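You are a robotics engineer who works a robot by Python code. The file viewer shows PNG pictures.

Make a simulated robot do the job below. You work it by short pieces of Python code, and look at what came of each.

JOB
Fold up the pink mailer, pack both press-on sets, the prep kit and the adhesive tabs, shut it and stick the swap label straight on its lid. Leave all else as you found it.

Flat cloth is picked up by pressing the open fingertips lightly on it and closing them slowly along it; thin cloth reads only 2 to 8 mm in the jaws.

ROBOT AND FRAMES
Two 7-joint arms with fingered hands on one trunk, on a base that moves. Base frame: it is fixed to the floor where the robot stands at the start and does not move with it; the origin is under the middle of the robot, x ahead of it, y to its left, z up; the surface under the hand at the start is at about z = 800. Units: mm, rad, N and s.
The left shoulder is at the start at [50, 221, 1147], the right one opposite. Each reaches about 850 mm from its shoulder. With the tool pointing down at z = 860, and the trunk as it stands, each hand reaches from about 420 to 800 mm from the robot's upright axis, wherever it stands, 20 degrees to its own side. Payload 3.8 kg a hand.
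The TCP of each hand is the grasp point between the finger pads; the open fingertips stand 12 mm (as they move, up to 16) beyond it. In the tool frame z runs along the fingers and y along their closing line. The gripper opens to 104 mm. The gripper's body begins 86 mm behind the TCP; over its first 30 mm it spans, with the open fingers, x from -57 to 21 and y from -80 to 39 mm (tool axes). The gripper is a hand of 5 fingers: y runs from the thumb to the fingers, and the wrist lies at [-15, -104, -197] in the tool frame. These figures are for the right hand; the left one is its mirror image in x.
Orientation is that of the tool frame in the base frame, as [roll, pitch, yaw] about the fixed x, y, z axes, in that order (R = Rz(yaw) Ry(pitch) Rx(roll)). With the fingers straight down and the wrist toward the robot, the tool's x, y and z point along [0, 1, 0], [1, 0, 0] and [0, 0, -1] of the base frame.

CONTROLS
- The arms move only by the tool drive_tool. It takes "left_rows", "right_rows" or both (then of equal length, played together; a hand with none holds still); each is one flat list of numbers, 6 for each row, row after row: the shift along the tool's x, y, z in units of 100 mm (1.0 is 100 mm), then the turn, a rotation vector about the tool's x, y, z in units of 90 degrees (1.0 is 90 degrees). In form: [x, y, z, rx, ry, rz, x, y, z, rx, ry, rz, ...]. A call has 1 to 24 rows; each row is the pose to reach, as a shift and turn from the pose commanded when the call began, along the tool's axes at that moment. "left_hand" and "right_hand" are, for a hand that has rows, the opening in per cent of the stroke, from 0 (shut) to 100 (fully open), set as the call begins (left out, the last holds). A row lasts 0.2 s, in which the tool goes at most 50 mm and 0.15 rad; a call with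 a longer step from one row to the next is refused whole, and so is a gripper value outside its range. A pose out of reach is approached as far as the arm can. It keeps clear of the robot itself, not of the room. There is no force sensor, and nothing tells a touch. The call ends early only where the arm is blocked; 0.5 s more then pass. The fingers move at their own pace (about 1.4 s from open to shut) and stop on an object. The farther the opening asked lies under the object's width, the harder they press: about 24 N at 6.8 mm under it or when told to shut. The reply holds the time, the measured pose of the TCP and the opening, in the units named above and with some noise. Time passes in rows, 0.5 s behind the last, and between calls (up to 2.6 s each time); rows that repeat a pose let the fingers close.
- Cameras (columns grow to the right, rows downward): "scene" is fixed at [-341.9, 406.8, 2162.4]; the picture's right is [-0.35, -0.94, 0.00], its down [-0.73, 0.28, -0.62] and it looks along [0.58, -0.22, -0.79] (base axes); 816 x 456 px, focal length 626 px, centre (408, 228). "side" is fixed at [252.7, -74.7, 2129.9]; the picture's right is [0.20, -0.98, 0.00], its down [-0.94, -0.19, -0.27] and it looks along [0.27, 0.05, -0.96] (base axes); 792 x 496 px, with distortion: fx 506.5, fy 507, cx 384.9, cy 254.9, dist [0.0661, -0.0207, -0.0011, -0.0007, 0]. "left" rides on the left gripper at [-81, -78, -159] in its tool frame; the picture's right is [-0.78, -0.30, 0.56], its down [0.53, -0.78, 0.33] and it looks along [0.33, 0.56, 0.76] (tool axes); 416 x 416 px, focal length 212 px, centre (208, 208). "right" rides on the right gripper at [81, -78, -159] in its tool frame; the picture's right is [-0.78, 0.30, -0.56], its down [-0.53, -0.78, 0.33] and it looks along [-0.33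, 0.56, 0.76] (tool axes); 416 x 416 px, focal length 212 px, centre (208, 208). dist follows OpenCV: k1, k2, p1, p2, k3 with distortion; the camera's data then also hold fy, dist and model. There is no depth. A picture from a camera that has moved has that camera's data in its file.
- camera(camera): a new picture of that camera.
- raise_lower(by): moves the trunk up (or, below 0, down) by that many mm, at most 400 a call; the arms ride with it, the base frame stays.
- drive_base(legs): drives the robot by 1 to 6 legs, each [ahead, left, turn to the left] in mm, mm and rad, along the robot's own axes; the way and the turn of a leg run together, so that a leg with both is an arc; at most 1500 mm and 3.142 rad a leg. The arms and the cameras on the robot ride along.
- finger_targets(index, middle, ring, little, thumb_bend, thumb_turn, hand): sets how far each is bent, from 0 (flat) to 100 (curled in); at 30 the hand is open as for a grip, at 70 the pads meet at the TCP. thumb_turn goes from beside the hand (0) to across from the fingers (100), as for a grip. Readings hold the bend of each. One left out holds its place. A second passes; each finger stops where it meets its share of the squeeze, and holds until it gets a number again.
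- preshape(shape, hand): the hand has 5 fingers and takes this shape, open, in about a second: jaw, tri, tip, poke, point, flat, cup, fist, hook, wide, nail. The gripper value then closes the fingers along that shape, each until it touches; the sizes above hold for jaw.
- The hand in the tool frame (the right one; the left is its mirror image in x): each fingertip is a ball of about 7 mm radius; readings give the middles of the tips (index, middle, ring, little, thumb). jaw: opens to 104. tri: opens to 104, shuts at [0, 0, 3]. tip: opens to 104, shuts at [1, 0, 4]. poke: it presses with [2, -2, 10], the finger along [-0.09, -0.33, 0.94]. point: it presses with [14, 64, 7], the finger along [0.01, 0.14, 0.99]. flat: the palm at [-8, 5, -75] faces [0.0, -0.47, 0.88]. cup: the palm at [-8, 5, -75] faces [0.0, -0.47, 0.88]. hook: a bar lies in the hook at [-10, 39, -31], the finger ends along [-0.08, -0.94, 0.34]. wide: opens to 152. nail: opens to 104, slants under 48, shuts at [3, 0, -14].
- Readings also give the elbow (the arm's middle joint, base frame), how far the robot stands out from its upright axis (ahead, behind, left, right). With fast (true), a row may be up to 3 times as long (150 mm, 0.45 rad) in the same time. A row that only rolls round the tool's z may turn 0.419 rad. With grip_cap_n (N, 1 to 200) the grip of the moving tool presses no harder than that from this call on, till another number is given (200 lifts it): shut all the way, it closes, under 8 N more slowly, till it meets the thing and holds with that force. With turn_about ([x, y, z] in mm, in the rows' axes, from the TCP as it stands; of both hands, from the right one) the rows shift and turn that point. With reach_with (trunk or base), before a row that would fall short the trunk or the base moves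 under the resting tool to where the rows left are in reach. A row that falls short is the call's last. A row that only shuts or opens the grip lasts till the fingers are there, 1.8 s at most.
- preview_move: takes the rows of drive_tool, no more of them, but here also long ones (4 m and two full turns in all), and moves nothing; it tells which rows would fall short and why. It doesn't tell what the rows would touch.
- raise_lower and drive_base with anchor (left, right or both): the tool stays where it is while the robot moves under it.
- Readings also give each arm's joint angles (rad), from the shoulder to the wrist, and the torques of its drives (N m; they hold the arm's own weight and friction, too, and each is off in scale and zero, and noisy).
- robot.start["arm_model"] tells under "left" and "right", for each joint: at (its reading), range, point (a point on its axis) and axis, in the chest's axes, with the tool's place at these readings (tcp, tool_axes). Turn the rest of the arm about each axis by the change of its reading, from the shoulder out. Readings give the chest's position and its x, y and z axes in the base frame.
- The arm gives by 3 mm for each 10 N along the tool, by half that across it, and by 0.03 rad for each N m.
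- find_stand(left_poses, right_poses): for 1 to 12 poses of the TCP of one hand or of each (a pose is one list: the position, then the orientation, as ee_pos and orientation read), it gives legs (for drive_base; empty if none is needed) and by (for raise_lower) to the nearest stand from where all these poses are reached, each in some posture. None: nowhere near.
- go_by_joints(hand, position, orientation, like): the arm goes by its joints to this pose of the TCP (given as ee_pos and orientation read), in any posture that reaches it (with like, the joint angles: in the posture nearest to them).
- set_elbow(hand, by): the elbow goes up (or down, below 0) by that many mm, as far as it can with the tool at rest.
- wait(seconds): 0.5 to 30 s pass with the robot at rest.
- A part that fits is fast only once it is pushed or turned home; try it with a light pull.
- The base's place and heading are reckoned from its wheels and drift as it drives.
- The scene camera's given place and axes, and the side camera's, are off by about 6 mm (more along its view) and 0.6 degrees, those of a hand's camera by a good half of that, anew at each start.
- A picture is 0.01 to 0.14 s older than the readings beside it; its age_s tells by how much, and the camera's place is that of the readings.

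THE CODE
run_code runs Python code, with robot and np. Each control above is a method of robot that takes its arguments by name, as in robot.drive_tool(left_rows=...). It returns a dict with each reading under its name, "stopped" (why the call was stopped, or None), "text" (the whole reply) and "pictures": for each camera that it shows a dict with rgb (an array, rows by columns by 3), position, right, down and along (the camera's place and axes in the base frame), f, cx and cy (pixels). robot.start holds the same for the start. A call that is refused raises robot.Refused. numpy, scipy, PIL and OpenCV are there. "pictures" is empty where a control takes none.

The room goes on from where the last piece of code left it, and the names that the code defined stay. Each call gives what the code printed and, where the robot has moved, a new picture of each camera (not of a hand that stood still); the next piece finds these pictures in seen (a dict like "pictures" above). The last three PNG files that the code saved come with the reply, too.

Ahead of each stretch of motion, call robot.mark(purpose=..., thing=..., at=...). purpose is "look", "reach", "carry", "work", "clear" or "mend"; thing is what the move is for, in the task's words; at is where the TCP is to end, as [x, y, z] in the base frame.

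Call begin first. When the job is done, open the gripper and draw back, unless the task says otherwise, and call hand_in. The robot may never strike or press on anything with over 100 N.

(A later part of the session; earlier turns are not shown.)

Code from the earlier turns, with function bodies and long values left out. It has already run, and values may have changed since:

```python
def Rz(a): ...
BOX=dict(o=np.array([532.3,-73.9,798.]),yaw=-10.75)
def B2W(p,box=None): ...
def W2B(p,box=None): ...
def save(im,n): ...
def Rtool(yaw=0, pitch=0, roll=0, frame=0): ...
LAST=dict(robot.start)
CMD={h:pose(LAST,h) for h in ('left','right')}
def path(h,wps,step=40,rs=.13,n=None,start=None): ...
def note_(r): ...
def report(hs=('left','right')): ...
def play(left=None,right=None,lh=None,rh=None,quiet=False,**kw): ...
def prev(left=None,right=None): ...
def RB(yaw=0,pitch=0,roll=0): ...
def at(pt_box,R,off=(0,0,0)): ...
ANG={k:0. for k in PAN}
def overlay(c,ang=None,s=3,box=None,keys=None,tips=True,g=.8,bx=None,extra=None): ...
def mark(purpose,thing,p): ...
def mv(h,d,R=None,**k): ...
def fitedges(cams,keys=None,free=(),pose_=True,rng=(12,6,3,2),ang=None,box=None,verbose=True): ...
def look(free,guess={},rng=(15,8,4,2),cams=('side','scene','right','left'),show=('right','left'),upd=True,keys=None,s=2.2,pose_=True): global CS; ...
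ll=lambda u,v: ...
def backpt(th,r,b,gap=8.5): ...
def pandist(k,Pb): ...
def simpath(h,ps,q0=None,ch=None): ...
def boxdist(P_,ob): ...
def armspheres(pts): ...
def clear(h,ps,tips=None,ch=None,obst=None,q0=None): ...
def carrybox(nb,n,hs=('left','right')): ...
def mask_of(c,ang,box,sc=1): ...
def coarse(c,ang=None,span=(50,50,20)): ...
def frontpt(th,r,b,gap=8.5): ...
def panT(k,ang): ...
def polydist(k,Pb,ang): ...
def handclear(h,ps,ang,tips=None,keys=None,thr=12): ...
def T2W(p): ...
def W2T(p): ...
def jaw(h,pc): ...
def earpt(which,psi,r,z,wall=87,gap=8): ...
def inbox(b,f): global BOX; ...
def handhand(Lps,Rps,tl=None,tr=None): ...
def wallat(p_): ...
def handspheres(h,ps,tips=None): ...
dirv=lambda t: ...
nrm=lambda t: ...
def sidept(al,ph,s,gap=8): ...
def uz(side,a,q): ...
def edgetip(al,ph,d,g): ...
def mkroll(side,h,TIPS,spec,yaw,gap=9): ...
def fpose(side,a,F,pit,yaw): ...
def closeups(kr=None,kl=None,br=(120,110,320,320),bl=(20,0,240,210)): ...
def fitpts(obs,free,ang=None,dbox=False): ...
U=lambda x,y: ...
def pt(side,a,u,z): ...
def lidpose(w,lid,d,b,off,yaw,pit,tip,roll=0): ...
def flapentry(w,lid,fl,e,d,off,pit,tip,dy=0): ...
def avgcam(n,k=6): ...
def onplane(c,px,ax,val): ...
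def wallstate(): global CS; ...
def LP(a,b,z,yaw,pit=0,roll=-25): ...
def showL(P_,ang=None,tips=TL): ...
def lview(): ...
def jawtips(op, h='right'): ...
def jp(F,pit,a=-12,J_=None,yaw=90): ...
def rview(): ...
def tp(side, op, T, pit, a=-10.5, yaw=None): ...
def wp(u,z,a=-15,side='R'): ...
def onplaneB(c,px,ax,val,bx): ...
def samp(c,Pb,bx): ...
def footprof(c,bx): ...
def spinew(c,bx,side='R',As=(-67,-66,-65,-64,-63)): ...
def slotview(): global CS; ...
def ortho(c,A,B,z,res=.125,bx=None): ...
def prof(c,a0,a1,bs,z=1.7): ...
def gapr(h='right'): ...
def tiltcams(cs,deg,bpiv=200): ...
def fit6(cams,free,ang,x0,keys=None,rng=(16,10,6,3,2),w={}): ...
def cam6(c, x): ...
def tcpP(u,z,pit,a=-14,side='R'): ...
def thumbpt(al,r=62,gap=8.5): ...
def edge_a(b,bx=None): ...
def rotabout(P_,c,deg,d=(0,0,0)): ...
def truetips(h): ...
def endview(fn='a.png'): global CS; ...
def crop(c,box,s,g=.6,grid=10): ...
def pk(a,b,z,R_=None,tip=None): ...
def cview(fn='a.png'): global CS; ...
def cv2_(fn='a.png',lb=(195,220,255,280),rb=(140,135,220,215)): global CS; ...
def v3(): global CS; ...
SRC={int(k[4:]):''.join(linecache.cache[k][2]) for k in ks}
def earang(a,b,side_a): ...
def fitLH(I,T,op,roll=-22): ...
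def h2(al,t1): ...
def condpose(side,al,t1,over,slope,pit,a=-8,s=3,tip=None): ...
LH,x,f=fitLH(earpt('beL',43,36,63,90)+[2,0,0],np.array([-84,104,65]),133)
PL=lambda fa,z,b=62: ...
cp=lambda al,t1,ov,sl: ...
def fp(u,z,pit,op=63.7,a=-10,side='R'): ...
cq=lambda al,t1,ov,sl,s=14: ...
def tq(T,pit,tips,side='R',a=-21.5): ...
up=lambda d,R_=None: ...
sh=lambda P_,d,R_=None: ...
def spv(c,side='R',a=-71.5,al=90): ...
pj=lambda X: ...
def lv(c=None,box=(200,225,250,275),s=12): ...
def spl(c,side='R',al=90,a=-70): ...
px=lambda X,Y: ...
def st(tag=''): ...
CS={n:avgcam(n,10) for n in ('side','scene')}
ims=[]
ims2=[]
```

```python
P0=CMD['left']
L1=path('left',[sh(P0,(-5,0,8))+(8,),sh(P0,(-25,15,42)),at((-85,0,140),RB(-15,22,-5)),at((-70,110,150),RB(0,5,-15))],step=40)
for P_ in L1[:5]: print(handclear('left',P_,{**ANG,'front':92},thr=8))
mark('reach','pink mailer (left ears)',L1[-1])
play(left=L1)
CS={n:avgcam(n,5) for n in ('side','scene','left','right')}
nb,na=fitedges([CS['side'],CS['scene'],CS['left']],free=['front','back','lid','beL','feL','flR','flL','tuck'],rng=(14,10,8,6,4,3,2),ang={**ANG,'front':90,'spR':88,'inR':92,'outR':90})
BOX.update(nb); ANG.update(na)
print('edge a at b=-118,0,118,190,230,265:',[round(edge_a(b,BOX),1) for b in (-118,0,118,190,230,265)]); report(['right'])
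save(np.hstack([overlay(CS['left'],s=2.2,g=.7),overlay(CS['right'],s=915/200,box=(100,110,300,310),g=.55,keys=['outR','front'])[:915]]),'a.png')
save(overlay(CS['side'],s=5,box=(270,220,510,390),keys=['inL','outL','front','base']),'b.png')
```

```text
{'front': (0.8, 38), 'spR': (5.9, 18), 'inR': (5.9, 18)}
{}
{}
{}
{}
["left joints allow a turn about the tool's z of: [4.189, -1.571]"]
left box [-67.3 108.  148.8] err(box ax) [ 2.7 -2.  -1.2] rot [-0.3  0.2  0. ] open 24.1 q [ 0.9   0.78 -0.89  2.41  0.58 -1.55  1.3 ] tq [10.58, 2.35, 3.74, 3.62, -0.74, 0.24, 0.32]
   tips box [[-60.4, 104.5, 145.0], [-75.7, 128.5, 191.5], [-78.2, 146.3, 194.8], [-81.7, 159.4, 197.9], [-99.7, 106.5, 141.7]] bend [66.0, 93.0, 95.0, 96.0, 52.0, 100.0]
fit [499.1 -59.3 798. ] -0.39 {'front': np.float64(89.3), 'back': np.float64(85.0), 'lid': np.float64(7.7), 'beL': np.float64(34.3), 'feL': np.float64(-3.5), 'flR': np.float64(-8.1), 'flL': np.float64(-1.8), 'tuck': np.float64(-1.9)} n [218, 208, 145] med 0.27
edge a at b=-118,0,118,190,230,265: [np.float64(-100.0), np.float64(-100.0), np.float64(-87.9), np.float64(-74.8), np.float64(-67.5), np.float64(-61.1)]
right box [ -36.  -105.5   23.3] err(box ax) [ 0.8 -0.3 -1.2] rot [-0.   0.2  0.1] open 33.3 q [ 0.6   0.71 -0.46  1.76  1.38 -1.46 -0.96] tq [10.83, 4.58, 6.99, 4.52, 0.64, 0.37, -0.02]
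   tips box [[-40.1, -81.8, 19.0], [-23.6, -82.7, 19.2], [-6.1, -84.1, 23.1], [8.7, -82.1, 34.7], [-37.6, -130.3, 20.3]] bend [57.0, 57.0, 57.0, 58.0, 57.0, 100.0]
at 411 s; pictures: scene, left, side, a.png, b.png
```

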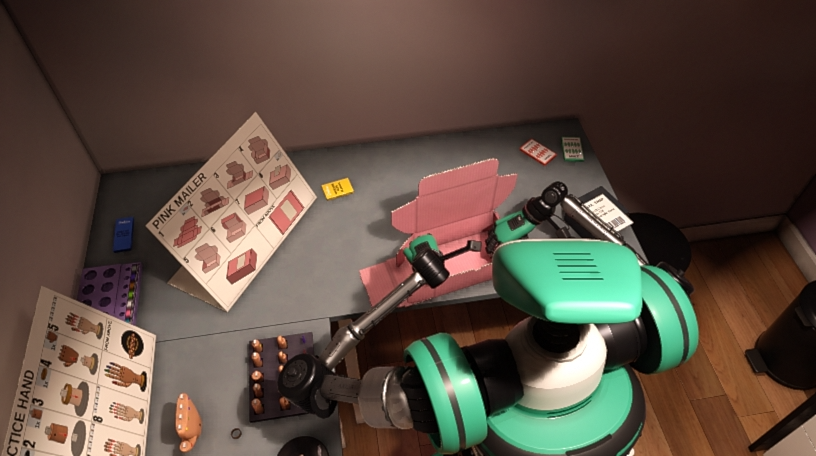

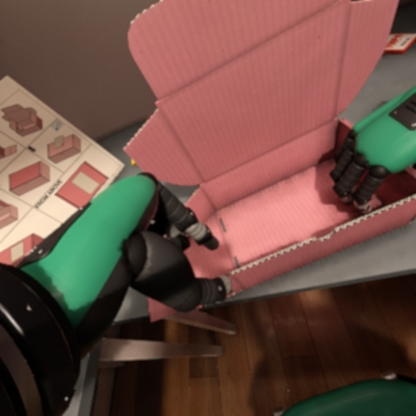

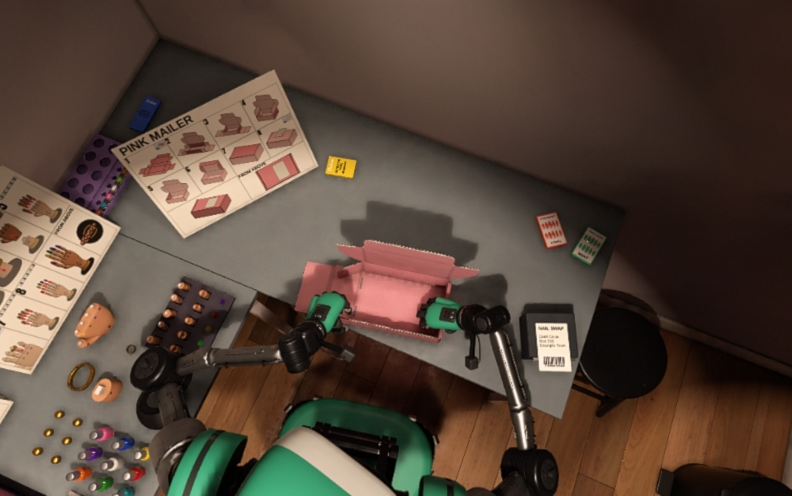

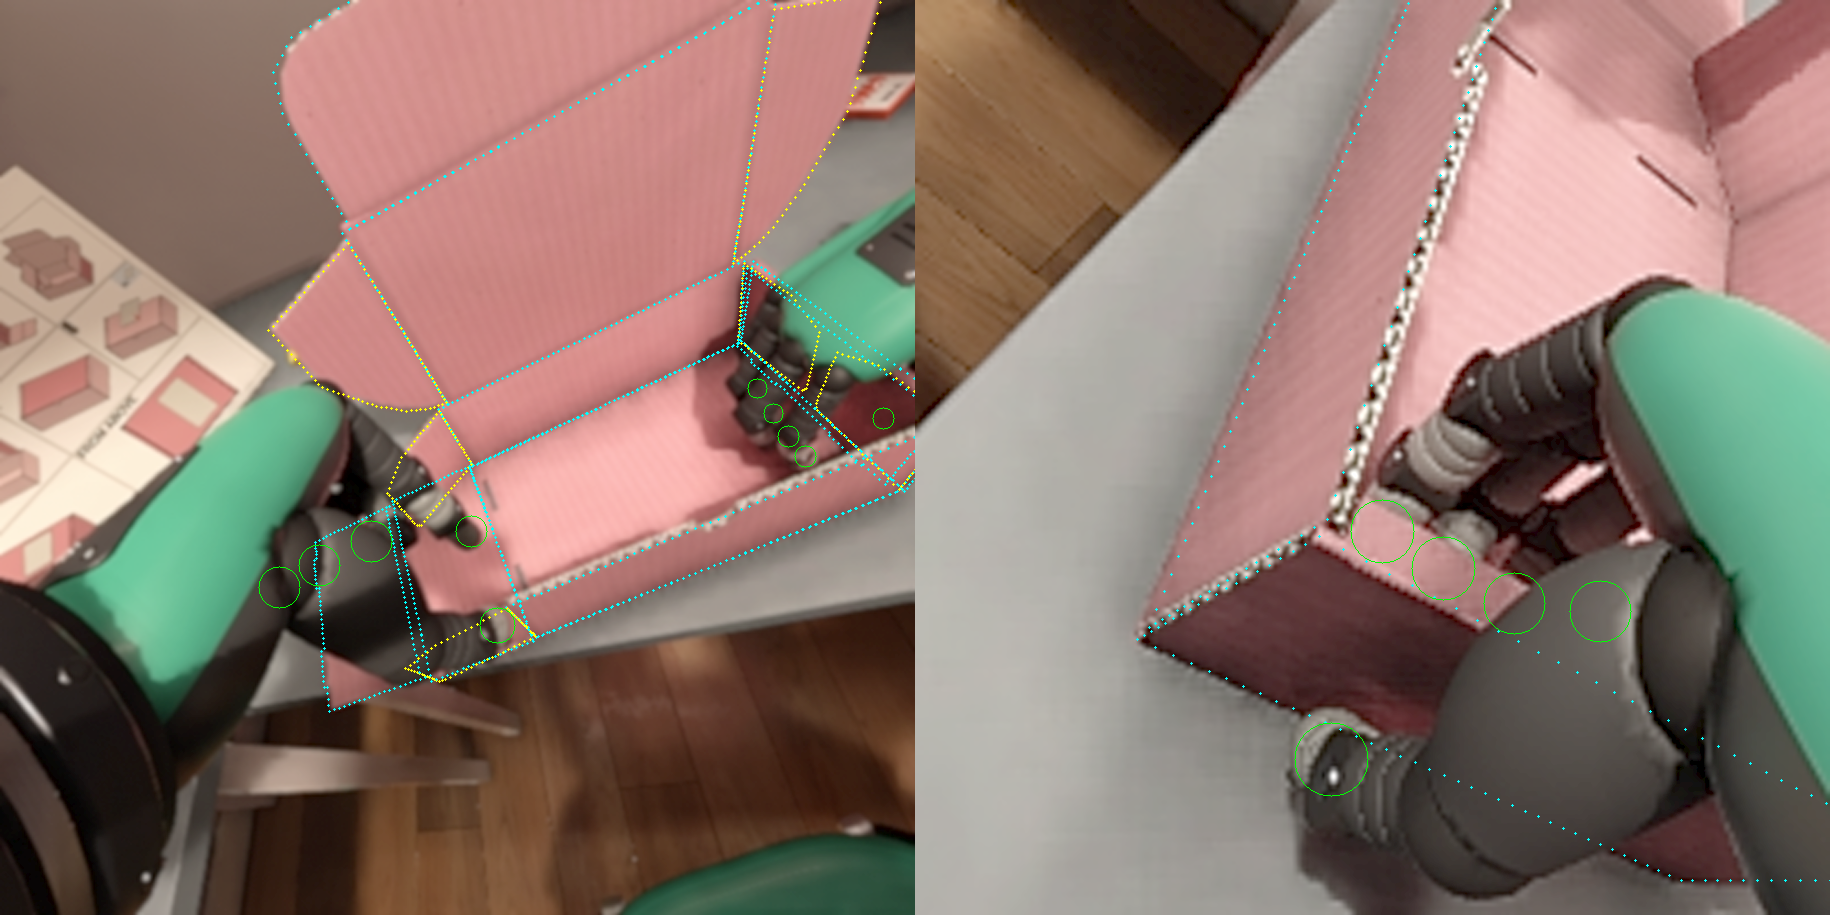

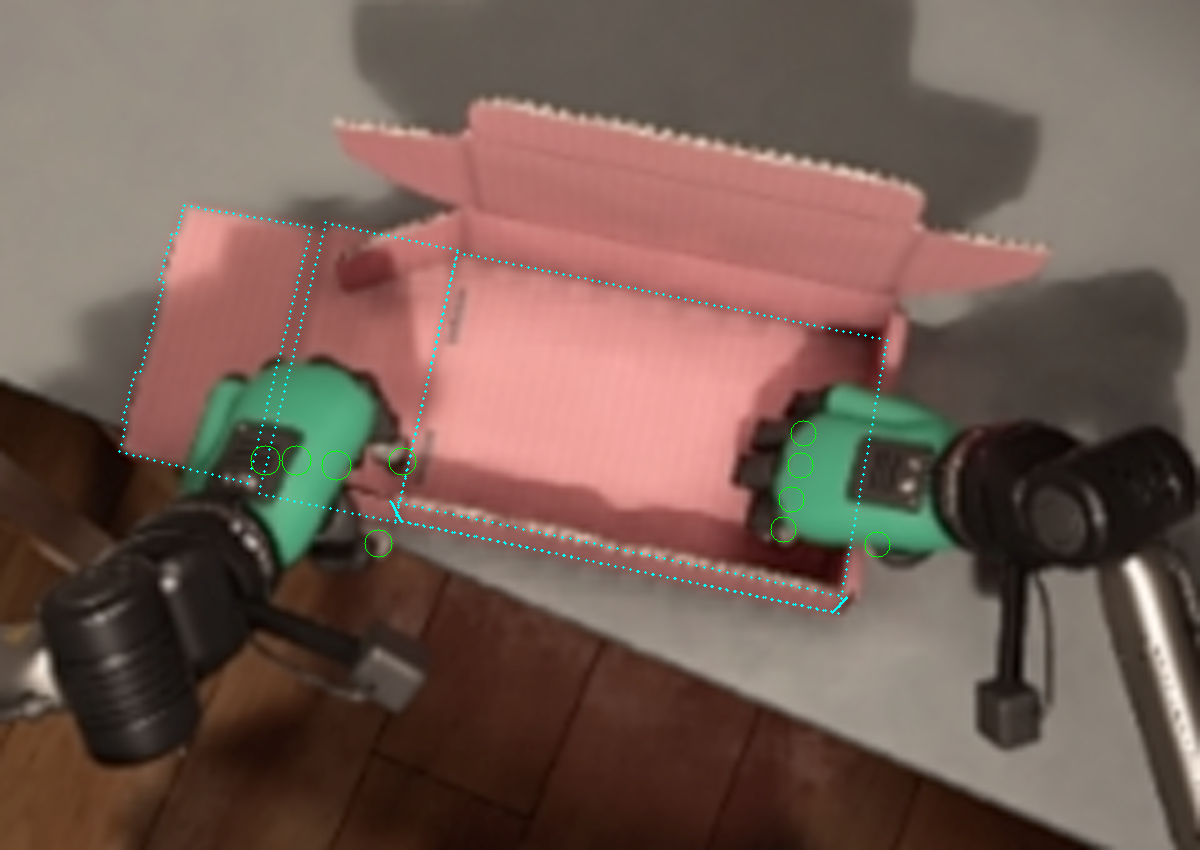

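```python
note_(robot.preshape(shape='wide',hand='left'))
G=wp(3.3,22.5,-36)
mark('carry','pink mailer (turn it so the left wall overhangs)',G)
play(right=path('right',[G],n=3),rh=8,quiet=True)
play(right=[G]*2,rh=4,quiet=True); gapr()
G2=(G[0],Rz(3.8)@G[1])
nbx=dict(o=rotabout(BOX['o'],G[0],3.8),yaw=BOX['yaw']+3.8); print(nbx)
LH=(B2W((-25,195,112),nbx),Rtool(0,0,-20,nbx['yaw']))
play(right=path('right',[G2],n=4),left=path('left',[LH],n=4),lh=88)
CS={n:avgcam(n,4) for n in ('side','scene','left','right')}
nb,na=fitedges([CS['side'],CS['scene'],CS['left']],free=['front','back','lid','beL','feL'],rng=(14,10,8,6,4,3,2),box=nbx)
BOX.update(nb); ANG.update(na)
print('edge a at b=-118,0,118,190,230,265:',[round(edge_a(b,BOX),1) for b in (-118,0,118,190,230,265)])
save(overlay(CS['side'],s=5,box=(270,220,510,390),keys=['inL','outL','front','base','beL','feL']),'b.png')
```

```text
["right joints allow a turn about the tool's z of: [2.793, -2.269]"]
["right joints allow a turn about the tool's z of: [2.793, -2.269]"]
gaps [3.7 3.8 2.9] open 8.9
Traceback (most recent call last):
  File "code274", line 7, in <module>
    nbx=dict(o=rotabout(BOX['o'],G[0],3.8),yaw=BOX['yaw']+3.8); print(nbx)
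               ~~~~~~~~^^^^^^^^^^^^^^^^^^^
  File "code166", line 7, in rotabout
    R_=Rz(deg); return (c+R_@(P_[0]-c)+np.array(d,float),R_@P_[1])
                                                         ~~^~~~~~
ValueError: matmul: Input operand 1 does not have enough dimensions (has 0, gufunc core with signature (n?,k),(k,m?)->(n?,m?) requires 1)
at 414 s; pictures: scene, right, left, side
```

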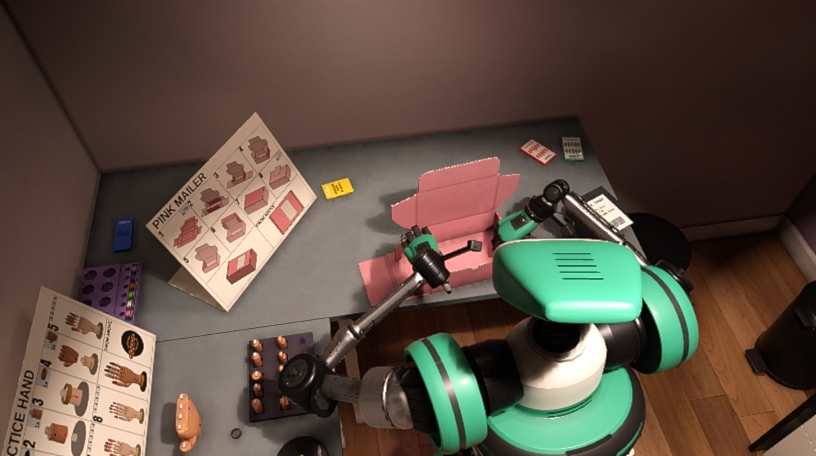

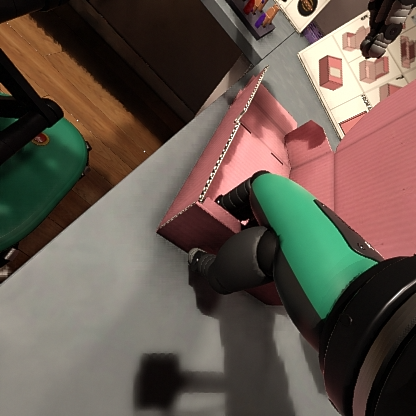

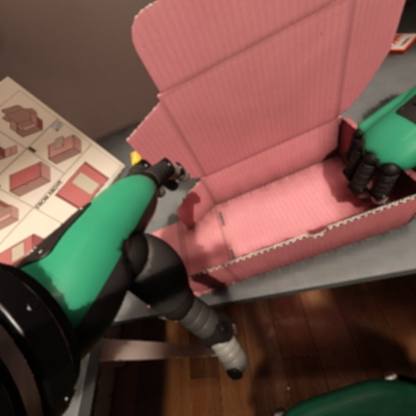

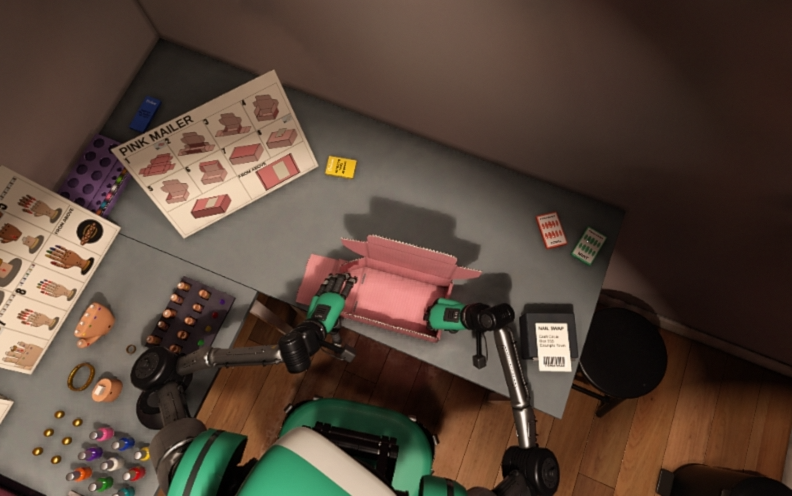

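```python
CS={n:avgcam(n,4) for n in ('side','scene','left')}
nb,na=fitedges(list(CS.values()),free=['front','back','lid','beL','feL'],rng=(16,12,8,6,4,3,2),box=dict(o=B2W((6,0,0)),yaw=-3.5))
BOX.update(nb); dy=3.5-BOX['yaw']
nbx=dict(o=G[0]+Rz(dy)@(BOX['o']-G[0]),yaw=3.5); print(dy,nbx,[round(edge_a(b,nbx),1) for b in (118,240,265)])
G2=(G[0],Rz(dy)@G[1])
LH=(B2W((-25,195,112),nbx),Rtool(0,0,-20,nbx['yaw']))
play(right=path('right',[G2],n=5),left=path('left',[LH],n=5),lh=88)
CS={n:avgcam(n,4) for n in ('side','scene','left','right')}
nb,na=fitedges([CS['side'],CS['scene'],CS['left']],free=['front','back','lid','beL','feL'],rng=(14,10,8,6,4,3,2),box=nbx)
BOX.update(nb); ANG.update(na)
print('edge a at b=-118,0,118,190,230,265:',[round(edge_a(b,BOX),1) for b in (-118,0,118,190,230,265)])
save(overlay(CS['side'],s=5,box=(270,220,510,390),keys=['inL','outL','front','base','beL','feL']),'b.png')
```

```text
fit [506.8 -60.  798. ] -3.79 {'front': np.float64(88.2), 'back': np.float64(85.8), 'lid': np.float64(6.6), 'beL': np.float64(33.8), 'feL': np.float64(5.2)} n [221, 190, 140] med 0.28
7.287510940279372 {'o': array([491.96760124, -55.23506459, 798.        ]), 'yaw': 3.5} [np.float64(-73.1), np.float64(-42.1), np.float64(-35.8)]
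["left joints allow a turn about the tool's z of: [4.014, -1.745]", "right joints allow a turn about the tool's z of: [2.967, -2.269]"]
left box [-64.3 194.3 112.2] err(box ax) [0.4 0.4 0.2] rot [-0.1 -0.   0.2] open 131.8 q [ 0.73  1.1  -0.73  2.33  0.78 -1.2   1.24] tq [8.42, 6.43, 4.45, 3.93, -0.74, 0.4, 0.3]
   tips box [[-0.4, 198.6, 116.4], [1.6, 215.3, 111.7], [6.6, 232.8, 111.3], [-0.7, 254.3, 125.5], [-123.2, 186.2, 112.3]] bend [30.0, 25.0, 20.0, 11.0, 9.0, 100.0]
right box [ -36.5 -116.5   23.2] err(box ax) [0.3 0.5 0.7] rot [ 0.1 -0.   0. ] open 8.1 q [ 0.67  0.7  -0.5   1.66  1.45 -1.57 -1.16] tq [10.52, 3.82, 6.8, 4.41, 0.61, 0.25, -0.1]
   tips box [[-44.2, -106.5, 19.3], [-27.2, -105.3, 20.7], [-11.5, -103.3, 22.9], [3.1, -101.4, 35.1], [-35.4, -126.4, 21.1]] bend [67.0, 69.0, 70.0, 71.0, 67.0, 100.0]
fit [502.8 -58.9 798. ] -3.04 {'front': np.float64(89.6), 'back': np.float64(84.9), 'lid': np.float64(7.2), 'beL': np.float64(33.5), 'feL': np.float64(3.7)} n [202, 210, 101] med 0.31
edge a at b=-118,0,118,190,230,265: [np.float64(-100.0), np.float64(-100.0), np.float64(-96.3), np.float64(-86.6), np.float64(-81.2), np.float64(-76.4)]
at 415 s; pictures: scene, right, left, side, b.png
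```

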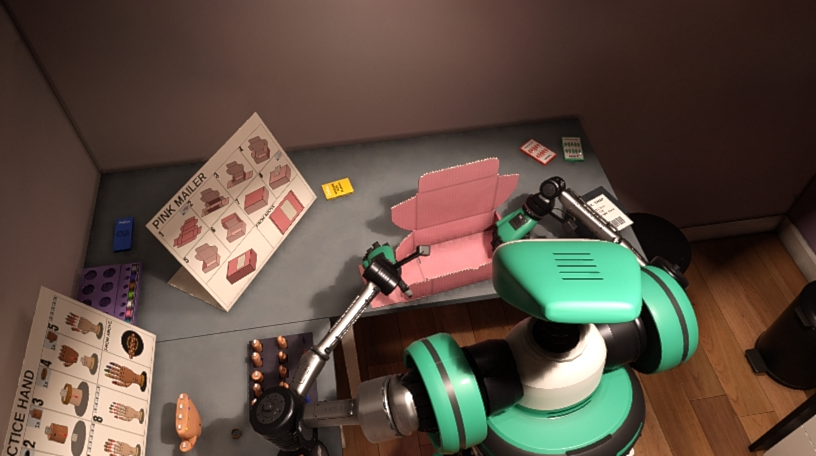

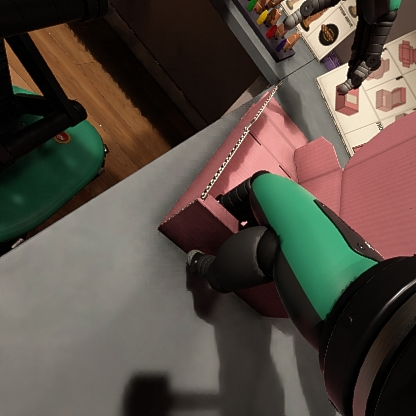

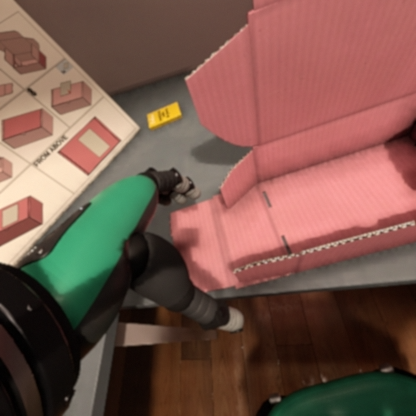

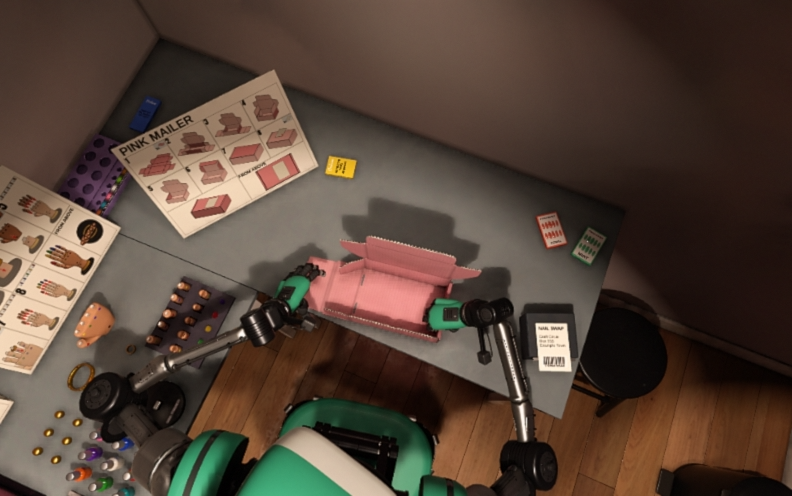

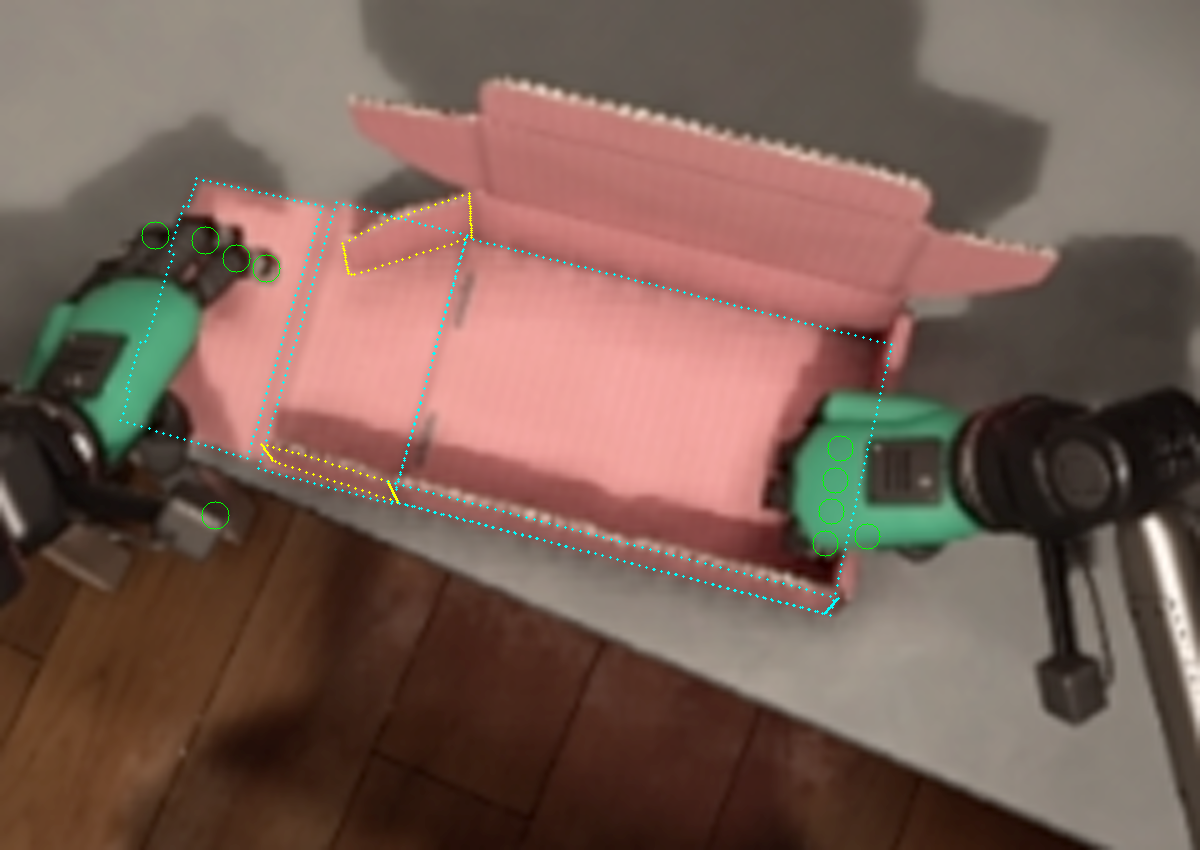

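```python
p,R=CMD['left']; TLe=(truetips('left')-p)@R; print(TLe.round(1), LAST['left_fingertips'])
for n in range(76,90):
    if n in SRC and 'play(' in SRC[n]: print('#####',n); print(SRC[n][:1300])
```

```text
[[ -6.2  63.7  -3.1]
 [ 10.9  67.7  -5. ]
 [ 27.8  74.8 -10.1]
 [ 43.   71.1 -30.6]
 [ -0.6 -59.2  -0.9]] [[-5.3, 63.9, -2.5], [11.6, 68.1, -3.7], [27.5, 75.3, -9.1], [43.5, 70.9, -30.1], [-0.4, -59.5, 0.0]]
##### 76
ANG['feR']=0
FRI=np.array([10.7,90.5,-18.])
RE=RB(105,-17)
Rp=path('right',[at((-108,-168,96),RE,FRI)+(40,),at(earpt('feR',-20,52,44),RE,FRI)+(28,)]+[at(earpt('feR',p_,52,42),RB(105-10*p_/150,-17),FRI)+(14,) for p_ in range(0,151,15)])
print(len(Rp))
mark('work','pink mailer: fold the front right ear in',Rp[-1])
play(right=Rp); report(['left']); print(LAST['right_fingertips'])
look(['front','back','lid','flL','flR','feL','feR','beR','beL'],guess={'feR':140},rng=(12,6,3,2))
save(overlay(CS['side'],s=4,box=(270,170,520,400)),'b.png')
##### 79
##### 80
p,R=CMD['left']; G2=(p+Rz(TAB['yaw'])@np.array([-3,0,0.]),Rz(-6)@R)
mark('carry','pink mailer: square to the table edge',G2)
play(left=path('left',[G2],n=2))
BOX.update(o=T2W([-100,27,0]),yaw=-11.)
look(['front','back','lid','flL','flR','feL','feR','beR','beL'],guess={'feL':-1,'feR':-1},rng=(10,6,3,2))
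print('table',W2T(BOX['o']).round(1),BOX['yaw']-TAB['yaw'])
save(overlay(CS['side'],s=4,box=(260,200,520,430),extra=[T2W([(-143,-400,0),(-143,370,0)])]),'b.png')
##### 81
p,R=CMD['left']
Lp=[CMD['left']]*2+path('left',[(p+[0,0,45],R,25),at((-25,65,112),RB(-45,0))+(40,),at((8,80,55),RB(-87,0))+(40,)])
mark('reach','pink mailer: hold the base down',at((8,80,-2),RB(-87,0)))
play(left=Lp,lh=45)
note_(robot.preshape(shape='wide',hand='left')); print(LAST['left_fingertips'],LAST['left_bend'])
look(['front','back','lid','flL','flR','feL','feR','beR','beL'],guess={'front':85},rng=(10,6,3,2))
print('table',W2T(BOX['o']).round(1),BOX['yaw']-TAB['yaw']); report()
##### 82
print(LAST['right_fingertips'])
FRI=np.array([8.4,97.,-25.])
Hp=at((5,80,-11.5),RB(-88,-1))
Lp=path('left',[at((5,80,4),RB(-88,-1))+(26,),Hp+(8,)])
RE=RB(100,-17)
Rp=path('right',[at(earpt('feR',-22,52,34,84),RE,FRI)+(20,)],n=len(Lp))+[at(earpt('feR',p_,52,32,88),RB(100-6*p_/150,-17),FRI) for p_ in range(-8,62,13)]
print(len(Lp),len(Rp))
mark('work','pink mailer: fold the front right ear in',Rp[-1])
play(left=Lp,right=Rp)
look(['front','back','lid','flL','flR','feL','feR','beR','beL'],guess={'feR':45,'front':90},rng=(12,6,3,2))
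save(overlay(CS['side'],s=4,box=(260,200,520,430)),'b.png')
##### 83
Rp=[at(earpt('feR',p_,52,32,88-max(0,p_-90)*.13),RB(100-6*p_/150,-17),FRI) for p_ in np.linspace(70,148,7)]
mark('work','pink mailer: crease the front right ear',Rp[-1])
play(right=Rp)
look(['front','back','lid','flL','flR','feL','feR','beR','beL'],guess={'feR':143,'front':80},rng=(12,6,3,2))
save(overlay(CS['side'],s=4,box=(260,200,520,430)),'b.png')
##### 85
note_(robot.wait(seconds=3))
go=[at((30,-205,40),RB(95,-17),FRI)+(40,),at((120,-208,40),RB(92,-17),FRI)+(36,),at(earpt('beR',-24,52,32,67),RB(90,-17),FRI)+(25,)]
Rp=path('right',rel+go)
mark('reach','pink mailer: back right ear',Rp[-1])
play(right=Rp)
look(['front','back','lid','flL','flR','feL','feR','beR','beL'],guess={'feR':82,'front':80},rng=(15,8,4,2))
save(overlay(CS['side'],s=4,box=(260,200,520,430)),'b.png')
##### 88
FRI=np.array([9.5,83.5,-11.])
at 415 s; pictures: scene, side
```

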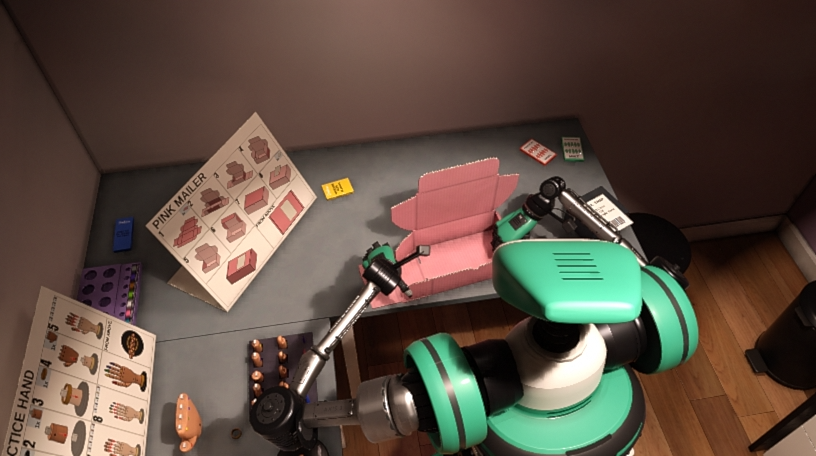

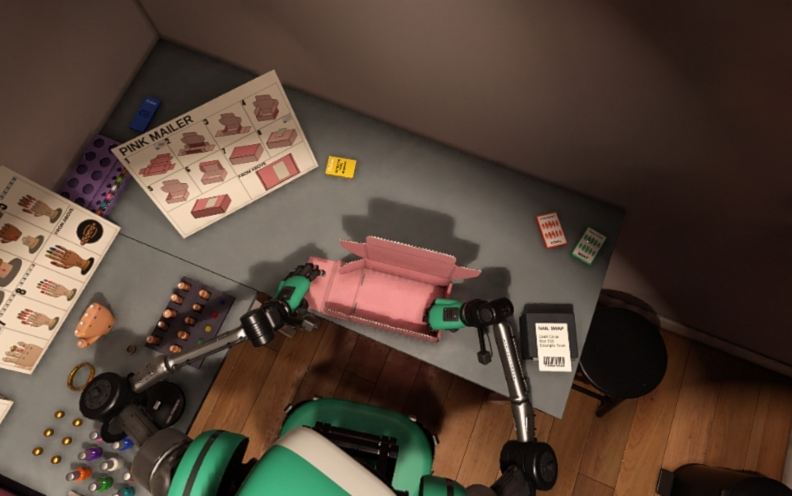

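```python
RE=RB(0,0,-20); T95=np.array([[-6,77,-9],[11,78,-9.5],[28,80,-13],[45,75,-34],[0,-77,-11]])
L1=path('left',[at((-22,205,80),RE),at((-13,187,56),RE),at((-12,158,52),RE)+(16,)],step=32)
for P_ in L1: print(W2B(P_[0]).round(0),handclear('left',P_,ANG,T95,thr=6))
nbx=dict(o=G[0]+Rz(3.5-BOX['yaw'])@(BOX['o']-G[0]),yaw=3.5)
E2=(B2W((0,143,57),nbx),Rtool(0,0,-20,3.5))
mark('reach','pink mailer (left ears)',L1[-1])
play(left=L1,lh=96)
mark('work','pink mailer (fold both left ears in)',E2)
play(left=path('left',[E2],n=6),lh=52)
CS={n:avgcam(n,4) for n in ('side','scene','left')}
nb,na=fitedges(list(CS.values()),free=['front','back','lid','beL','feL'],rng=(16,12,8,6,4,3,2),box=nbx,ang={**ANG,'beL':70,'feL':65})
BOX.update(nb); ANG.update(na); report(['left'])
print('edge a',[round(edge_a(b,BOX),1) for b in (118,190,230,265)])
save(np.hstack([overlay(CS['left'],s=2.2,g=.7),overlay(CS['side'],s=915/170,box=(270,220,480,390),keys=['inL','outL','front','base','beL','feL'])[:915]]),'a.png')
```

```text
[-38. 200.  94.] {}
[-20. 201.  75.] {}
[-13. 186.  56.] {}
[-12. 172.  54.] {}
[-12. 158.  52.] {'feL': (3.9, 39), 'beL': (-2.2, 19)}
["left joints allow a turn about the tool's z of: [3.665, -2.094]"]
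left box [ -9.5 156.9  50.8] err(box ax) [ 2.5 -1.1 -1.2] rot [ 0.1  0.1 -0.1] open 145.7 q [ 0.75  0.87 -0.85  2.06  0.7  -1.09  1.04] tq [10.54, 4.82, 4.59, 4.77, -0.65, 0.66, 0.28]
   tips box [[69.9, 155.1, 63.5], [70.0, 171.0, 57.7], [71.1, 187.4, 54.2], [66.5, 210.2, 67.2], [-90.9, 161.1, 62.6]] bend [17.0, 18.0, 15.0, 2.0, 0.0, 100.0]
["left joints allow a turn about the tool's z of: [3.84, -1.92]"]
left box [-29.1 146.4  57.7] err(box ax) [0.8 1.1 0.7] rot [-0.   0.1  0. ] open 76.1 q [ 0.72  0.85 -0.85  2.16  0.56 -1.22  1.23] tq [10.5, 4.09, 4.25, 5.74, -0.6, 0.58, 0.23]
   tips box [[14.2, 144.4, 54.9], [8.6, 160.0, 50.5], [20.1, 177.5, 46.9], [16.0, 197.9, 58.2], [-70.9, 140.1, 54.2]] bend [42.0, 45.0, 36.0, 36.0, 39.0, 100.0]
fit [491.8 -59.  798. ] 0.73 {'front': np.float64(102.8), 'back': np.float64(97.2), 'lid': np.float64(-12.8), 'beL': np.float64(48.8), 'feL': np.float64(44.5)} n [93, 54, 20] med 0.31
left box [ -8.3 147.9  57.7] err(box ax) [0.9 1.1 0.7] rot [-0.   0.1  0. ] open 76.1 q [ 0.72  0.85 -0.85  2.16  0.56 -1.22  1.23] tq [10.5, 4.09, 4.25, 5.74, -0.6, 0.58, 0.23]
   tips box [[34.8, 143.2, 54.9], [30.2, 159.0, 50.5], [42.8, 175.8, 46.9], [40.1, 196.4, 58.2], [-50.5, 144.5, 54.2]] bend [42.0, 45.0, 36.0, 36.0, 39.0, 100.0]
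edge a [np.float64(-78.5), np.float64(-63.9), np.float64(-55.8), np.float64(-48.7)]
at 419 s; pictures: scene, left, side
```

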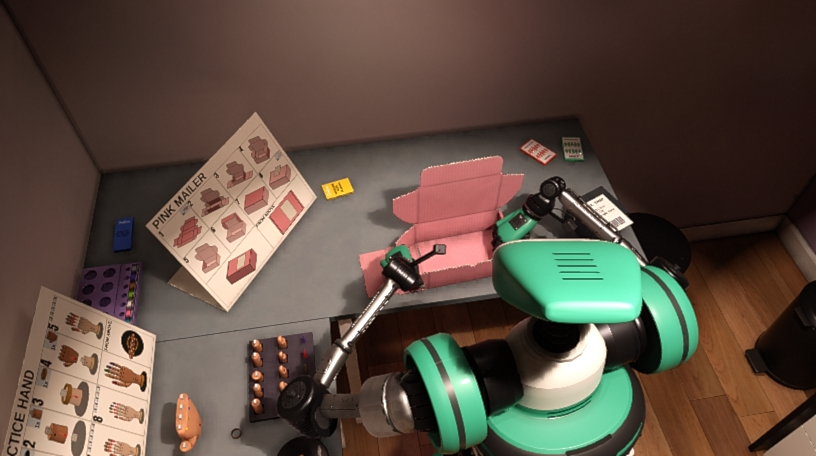

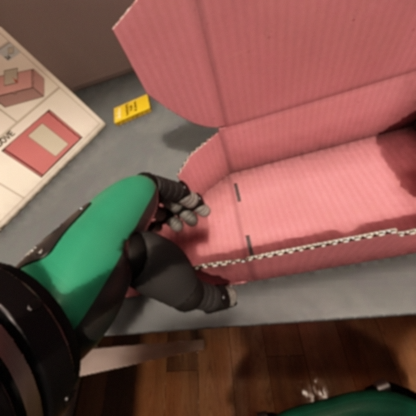

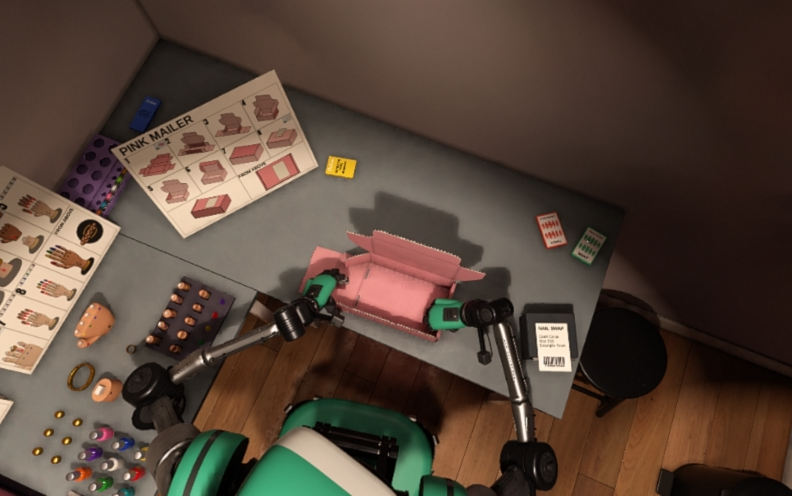

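```python
BOX.update(o=np.array([512.,-62,798]),yaw=-8.); ANG.update(front=90,back=85,lid=7,beL=35,feL=10)
nb,na=fitedges(list(CS.values()),free=['front','back','lid','beL','feL'],rng=(20,16,12,8,6,4,3,2))
BOX.update(nb); ANG.update(na); report()
print('edge a',[round(edge_a(b,BOX),1) for b in (118,190,230,265)])
save(np.hstack([overlay(CS['left'],s=2.2,g=.7),overlay(CS['side'],s=915/180,box=(280,210,480,390),keys=['inL','outL','front','base','beL','feL'])[:915]]),'a.png')
```

```text
fit [513.6 -62.7 798. ] -7.78 {'front': np.float64(88.7), 'back': np.float64(86.0), 'lid': np.float64(6.0), 'beL': np.float64(36.0), 'feL': np.float64(28.4)} n [210, 202, 64] med 0.26
left box [-52.2 145.8  57.7] err(box ax) [0.7 1.2 0.7] rot [-0.   0.1  0. ] open 76.1 q [ 0.72  0.85 -0.85  2.16  0.56 -1.22  1.23] tq [10.5, 4.09, 4.25, 5.74, -0.6, 0.58, 0.23]
   tips box [[-8.9, 147.5, 54.9], [-15.8, 162.5, 50.5], [-5.8, 181.0, 46.9], [-11.5, 201.0, 58.2], [-93.4, 136.1, 54.2]] bend [42.0, 45.0, 36.0, 36.0, 39.0, 100.0]
right box [ -35.4 -117.2   23.2] err(box ax) [0.2 0.2 0.7] rot [ 0.1 -0.   0. ] open 7.1 q [ 0.66  0.7  -0.5   1.67  1.45 -1.57 -1.16] tq [10.92, 3.94, 6.54, 4.26, 0.83, 0.33, -0.08]
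   tips box [[-43.6, -109.2, 18.7], [-26.9, -105.4, 20.7], [-11.0, -104.3, 22.6], [3.0, -99.4, 35.1], [-31.7, -127.3, 20.2]] bend [67.0, 69.0, 70.0, 71.0, 67.0, 100.0]
edge a [np.float64(-100.0), np.float64(-100.0), np.float64(-100.0), np.float64(-100.0)]
at 419 s; pictures: a.png
```

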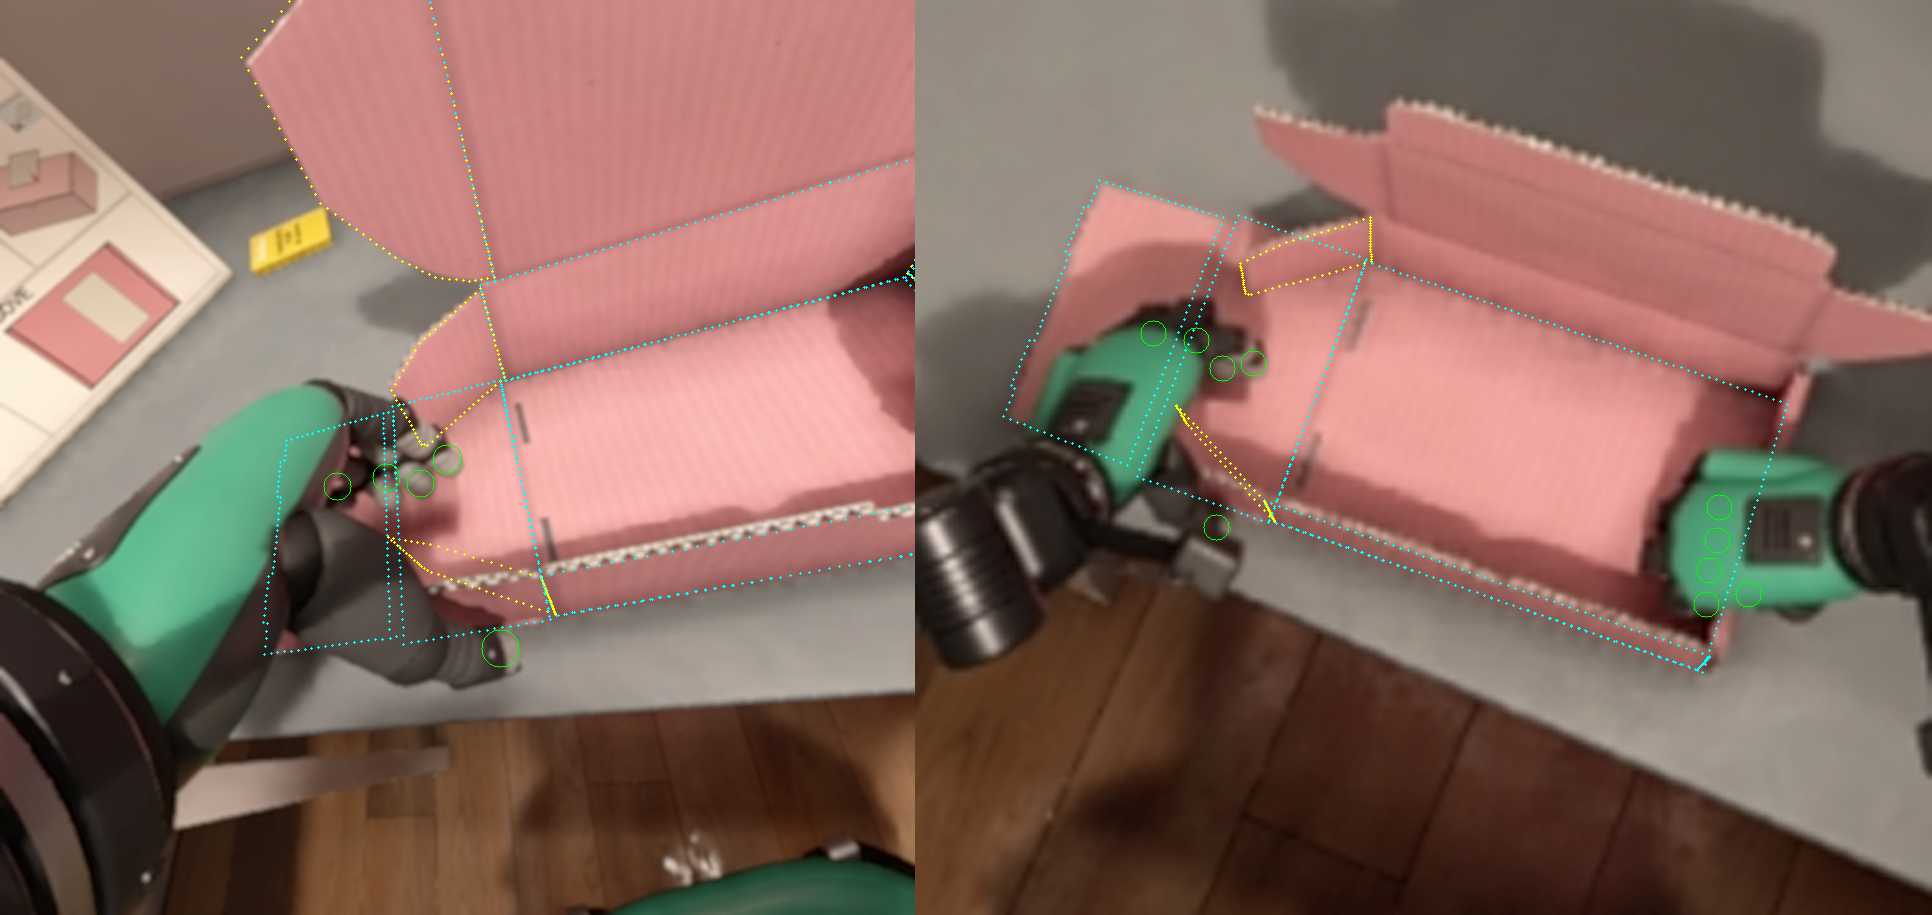

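```python
ANG['feL']=3
TLe=np.array([[-5.6,46.6,4.7],[10.9,45.4,3.7],[27.1,46.3,.2],[43,48,-13.7],[-.4,-47.6,3.7]])
pv=G[0]; dy=3.5-BOX['yaw']
fr=lambda d: dict(o=pv+Rz(d)@(BOX['o']-pv),yaw=BOX['yaw']+d)
def lp(a,b,z,bx,pit=-20,roll=0): R_=Rtool(0,pit,roll,bx['yaw']); return (B2W((a,b,z),bx)-R_@TLe[1],R_)
L1=path('left',[lp(-18,120,42,BOX,-12,-8),lp(-40,88,22,BOX),lp(-64,86,19,BOX)+(14,)],step=28)
L2=[lp(-65,86,19,fr(d)) for d in np.linspace(0,dy,6)[1:]]
for P_ in L1: print(W2B(P_[0]).round(0),handclear('left',P_,ANG,TLe,thr=8))
o=clear('left',L1+L2,tips=TLe); _=prev(L1+L2)
mark('mend','pink mailer (turn it so the left wall overhangs)',L2[-1])
play(left=L1+L2)
CS={n:avgcam(n,4) for n in ('side','scene','left')}
nb,na=fitedges(list(CS.values()),free=['front','back','lid','beL','feL'],rng=(20,16,12,8,6,4,3,2),box=fr(dy))
BOX.update(nb); ANG.update(na); report(['right'])
print('edge a',[round(edge_a(b,BOX),1) for b in (118,190,230,265)])
save(np.hstack([overlay(CS['left'],s=2.2,g=.7),overlay(CS['side'],s=915/180,box=(280,210,480,390),keys=['inL','outL','front','base','beL','feL'])[:915]]),'a.png')
```

```text
[-56. 135.  57.] {}
[-58. 124.  57.] {}
[-61. 114.  57.] {}
[-69.  98.  50.] {}
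[-81.  78.  41.] {}
[-93.  76.  40.] {}
[-105.   75.   38.] {'base': (7.8, 18), 'front': (1.6, 23)}
left n 12 ikerr 0.0 q [ 0.93  0.46 -1.11  2.08  0.66 -1.84  1.31] elbow [253. 328. 964.] min elbow z 964 {('table', 'hand'): (10, 11, 18)}
every row is in reach
["left joints allow a turn about the tool's z of: [4.014, -1.745]"]
left box [-141.8   57.7   37.1] err(box ax) [ 0.9  0.1 -0.9] rot [-0.2 -0.3 -0.2] open 79.4 q [ 0.94  0.47 -1.13  2.08  0.67 -1.83  1.32] tq [10.79, 0.26, 4.03, 4.73, -0.35, 0.03, 0.31]
   tips box [[-98.6, 59.8, 17.6], [-101.8, 75.7, 16.5], [-104.0, 94.2, 20.4], [-100.9, 109.5, 34.5], [-186.4, 49.8, 50.0]] bend [39.0, 39.0, 39.0, 40.0, 40.0, 99.0]
fit [491.3 -56.  798. ] 2.89 {'front': np.float64(89.3), 'back': np.float64(84.7), 'lid': np.float64(7.5), 'beL': np.float64(36.1), 'feL': np.float64(-23.7)} n [204, 192, 60] med 0.24
right box [ -34.8 -116.4   23. ] err(box ax) [0.2 0.2 0.5] rot [ 0.1 -0.   0.1] open 6.0 q [ 0.66  0.7  -0.5   1.67  1.45 -1.57 -1.17] tq [11.03, 3.64, 6.91, 4.37, 0.73, 0.27, -0.05]
   tips box [[-41.3, -107.0, 18.5], [-24.3, -106.6, 18.9], [-8.4, -107.8, 22.7], [6.3, -105.9, 34.9], [-33.8, -128.6, 19.9]] bend [68.0, 69.0, 70.0, 71.0, 67.0, 100.0]
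edge a [np.float64(-73.7), np.float64(-56.2), np.float64(-46.5), np.float64(-38.0)]
at 422 s; pictures: scene, left, side, a.png
```

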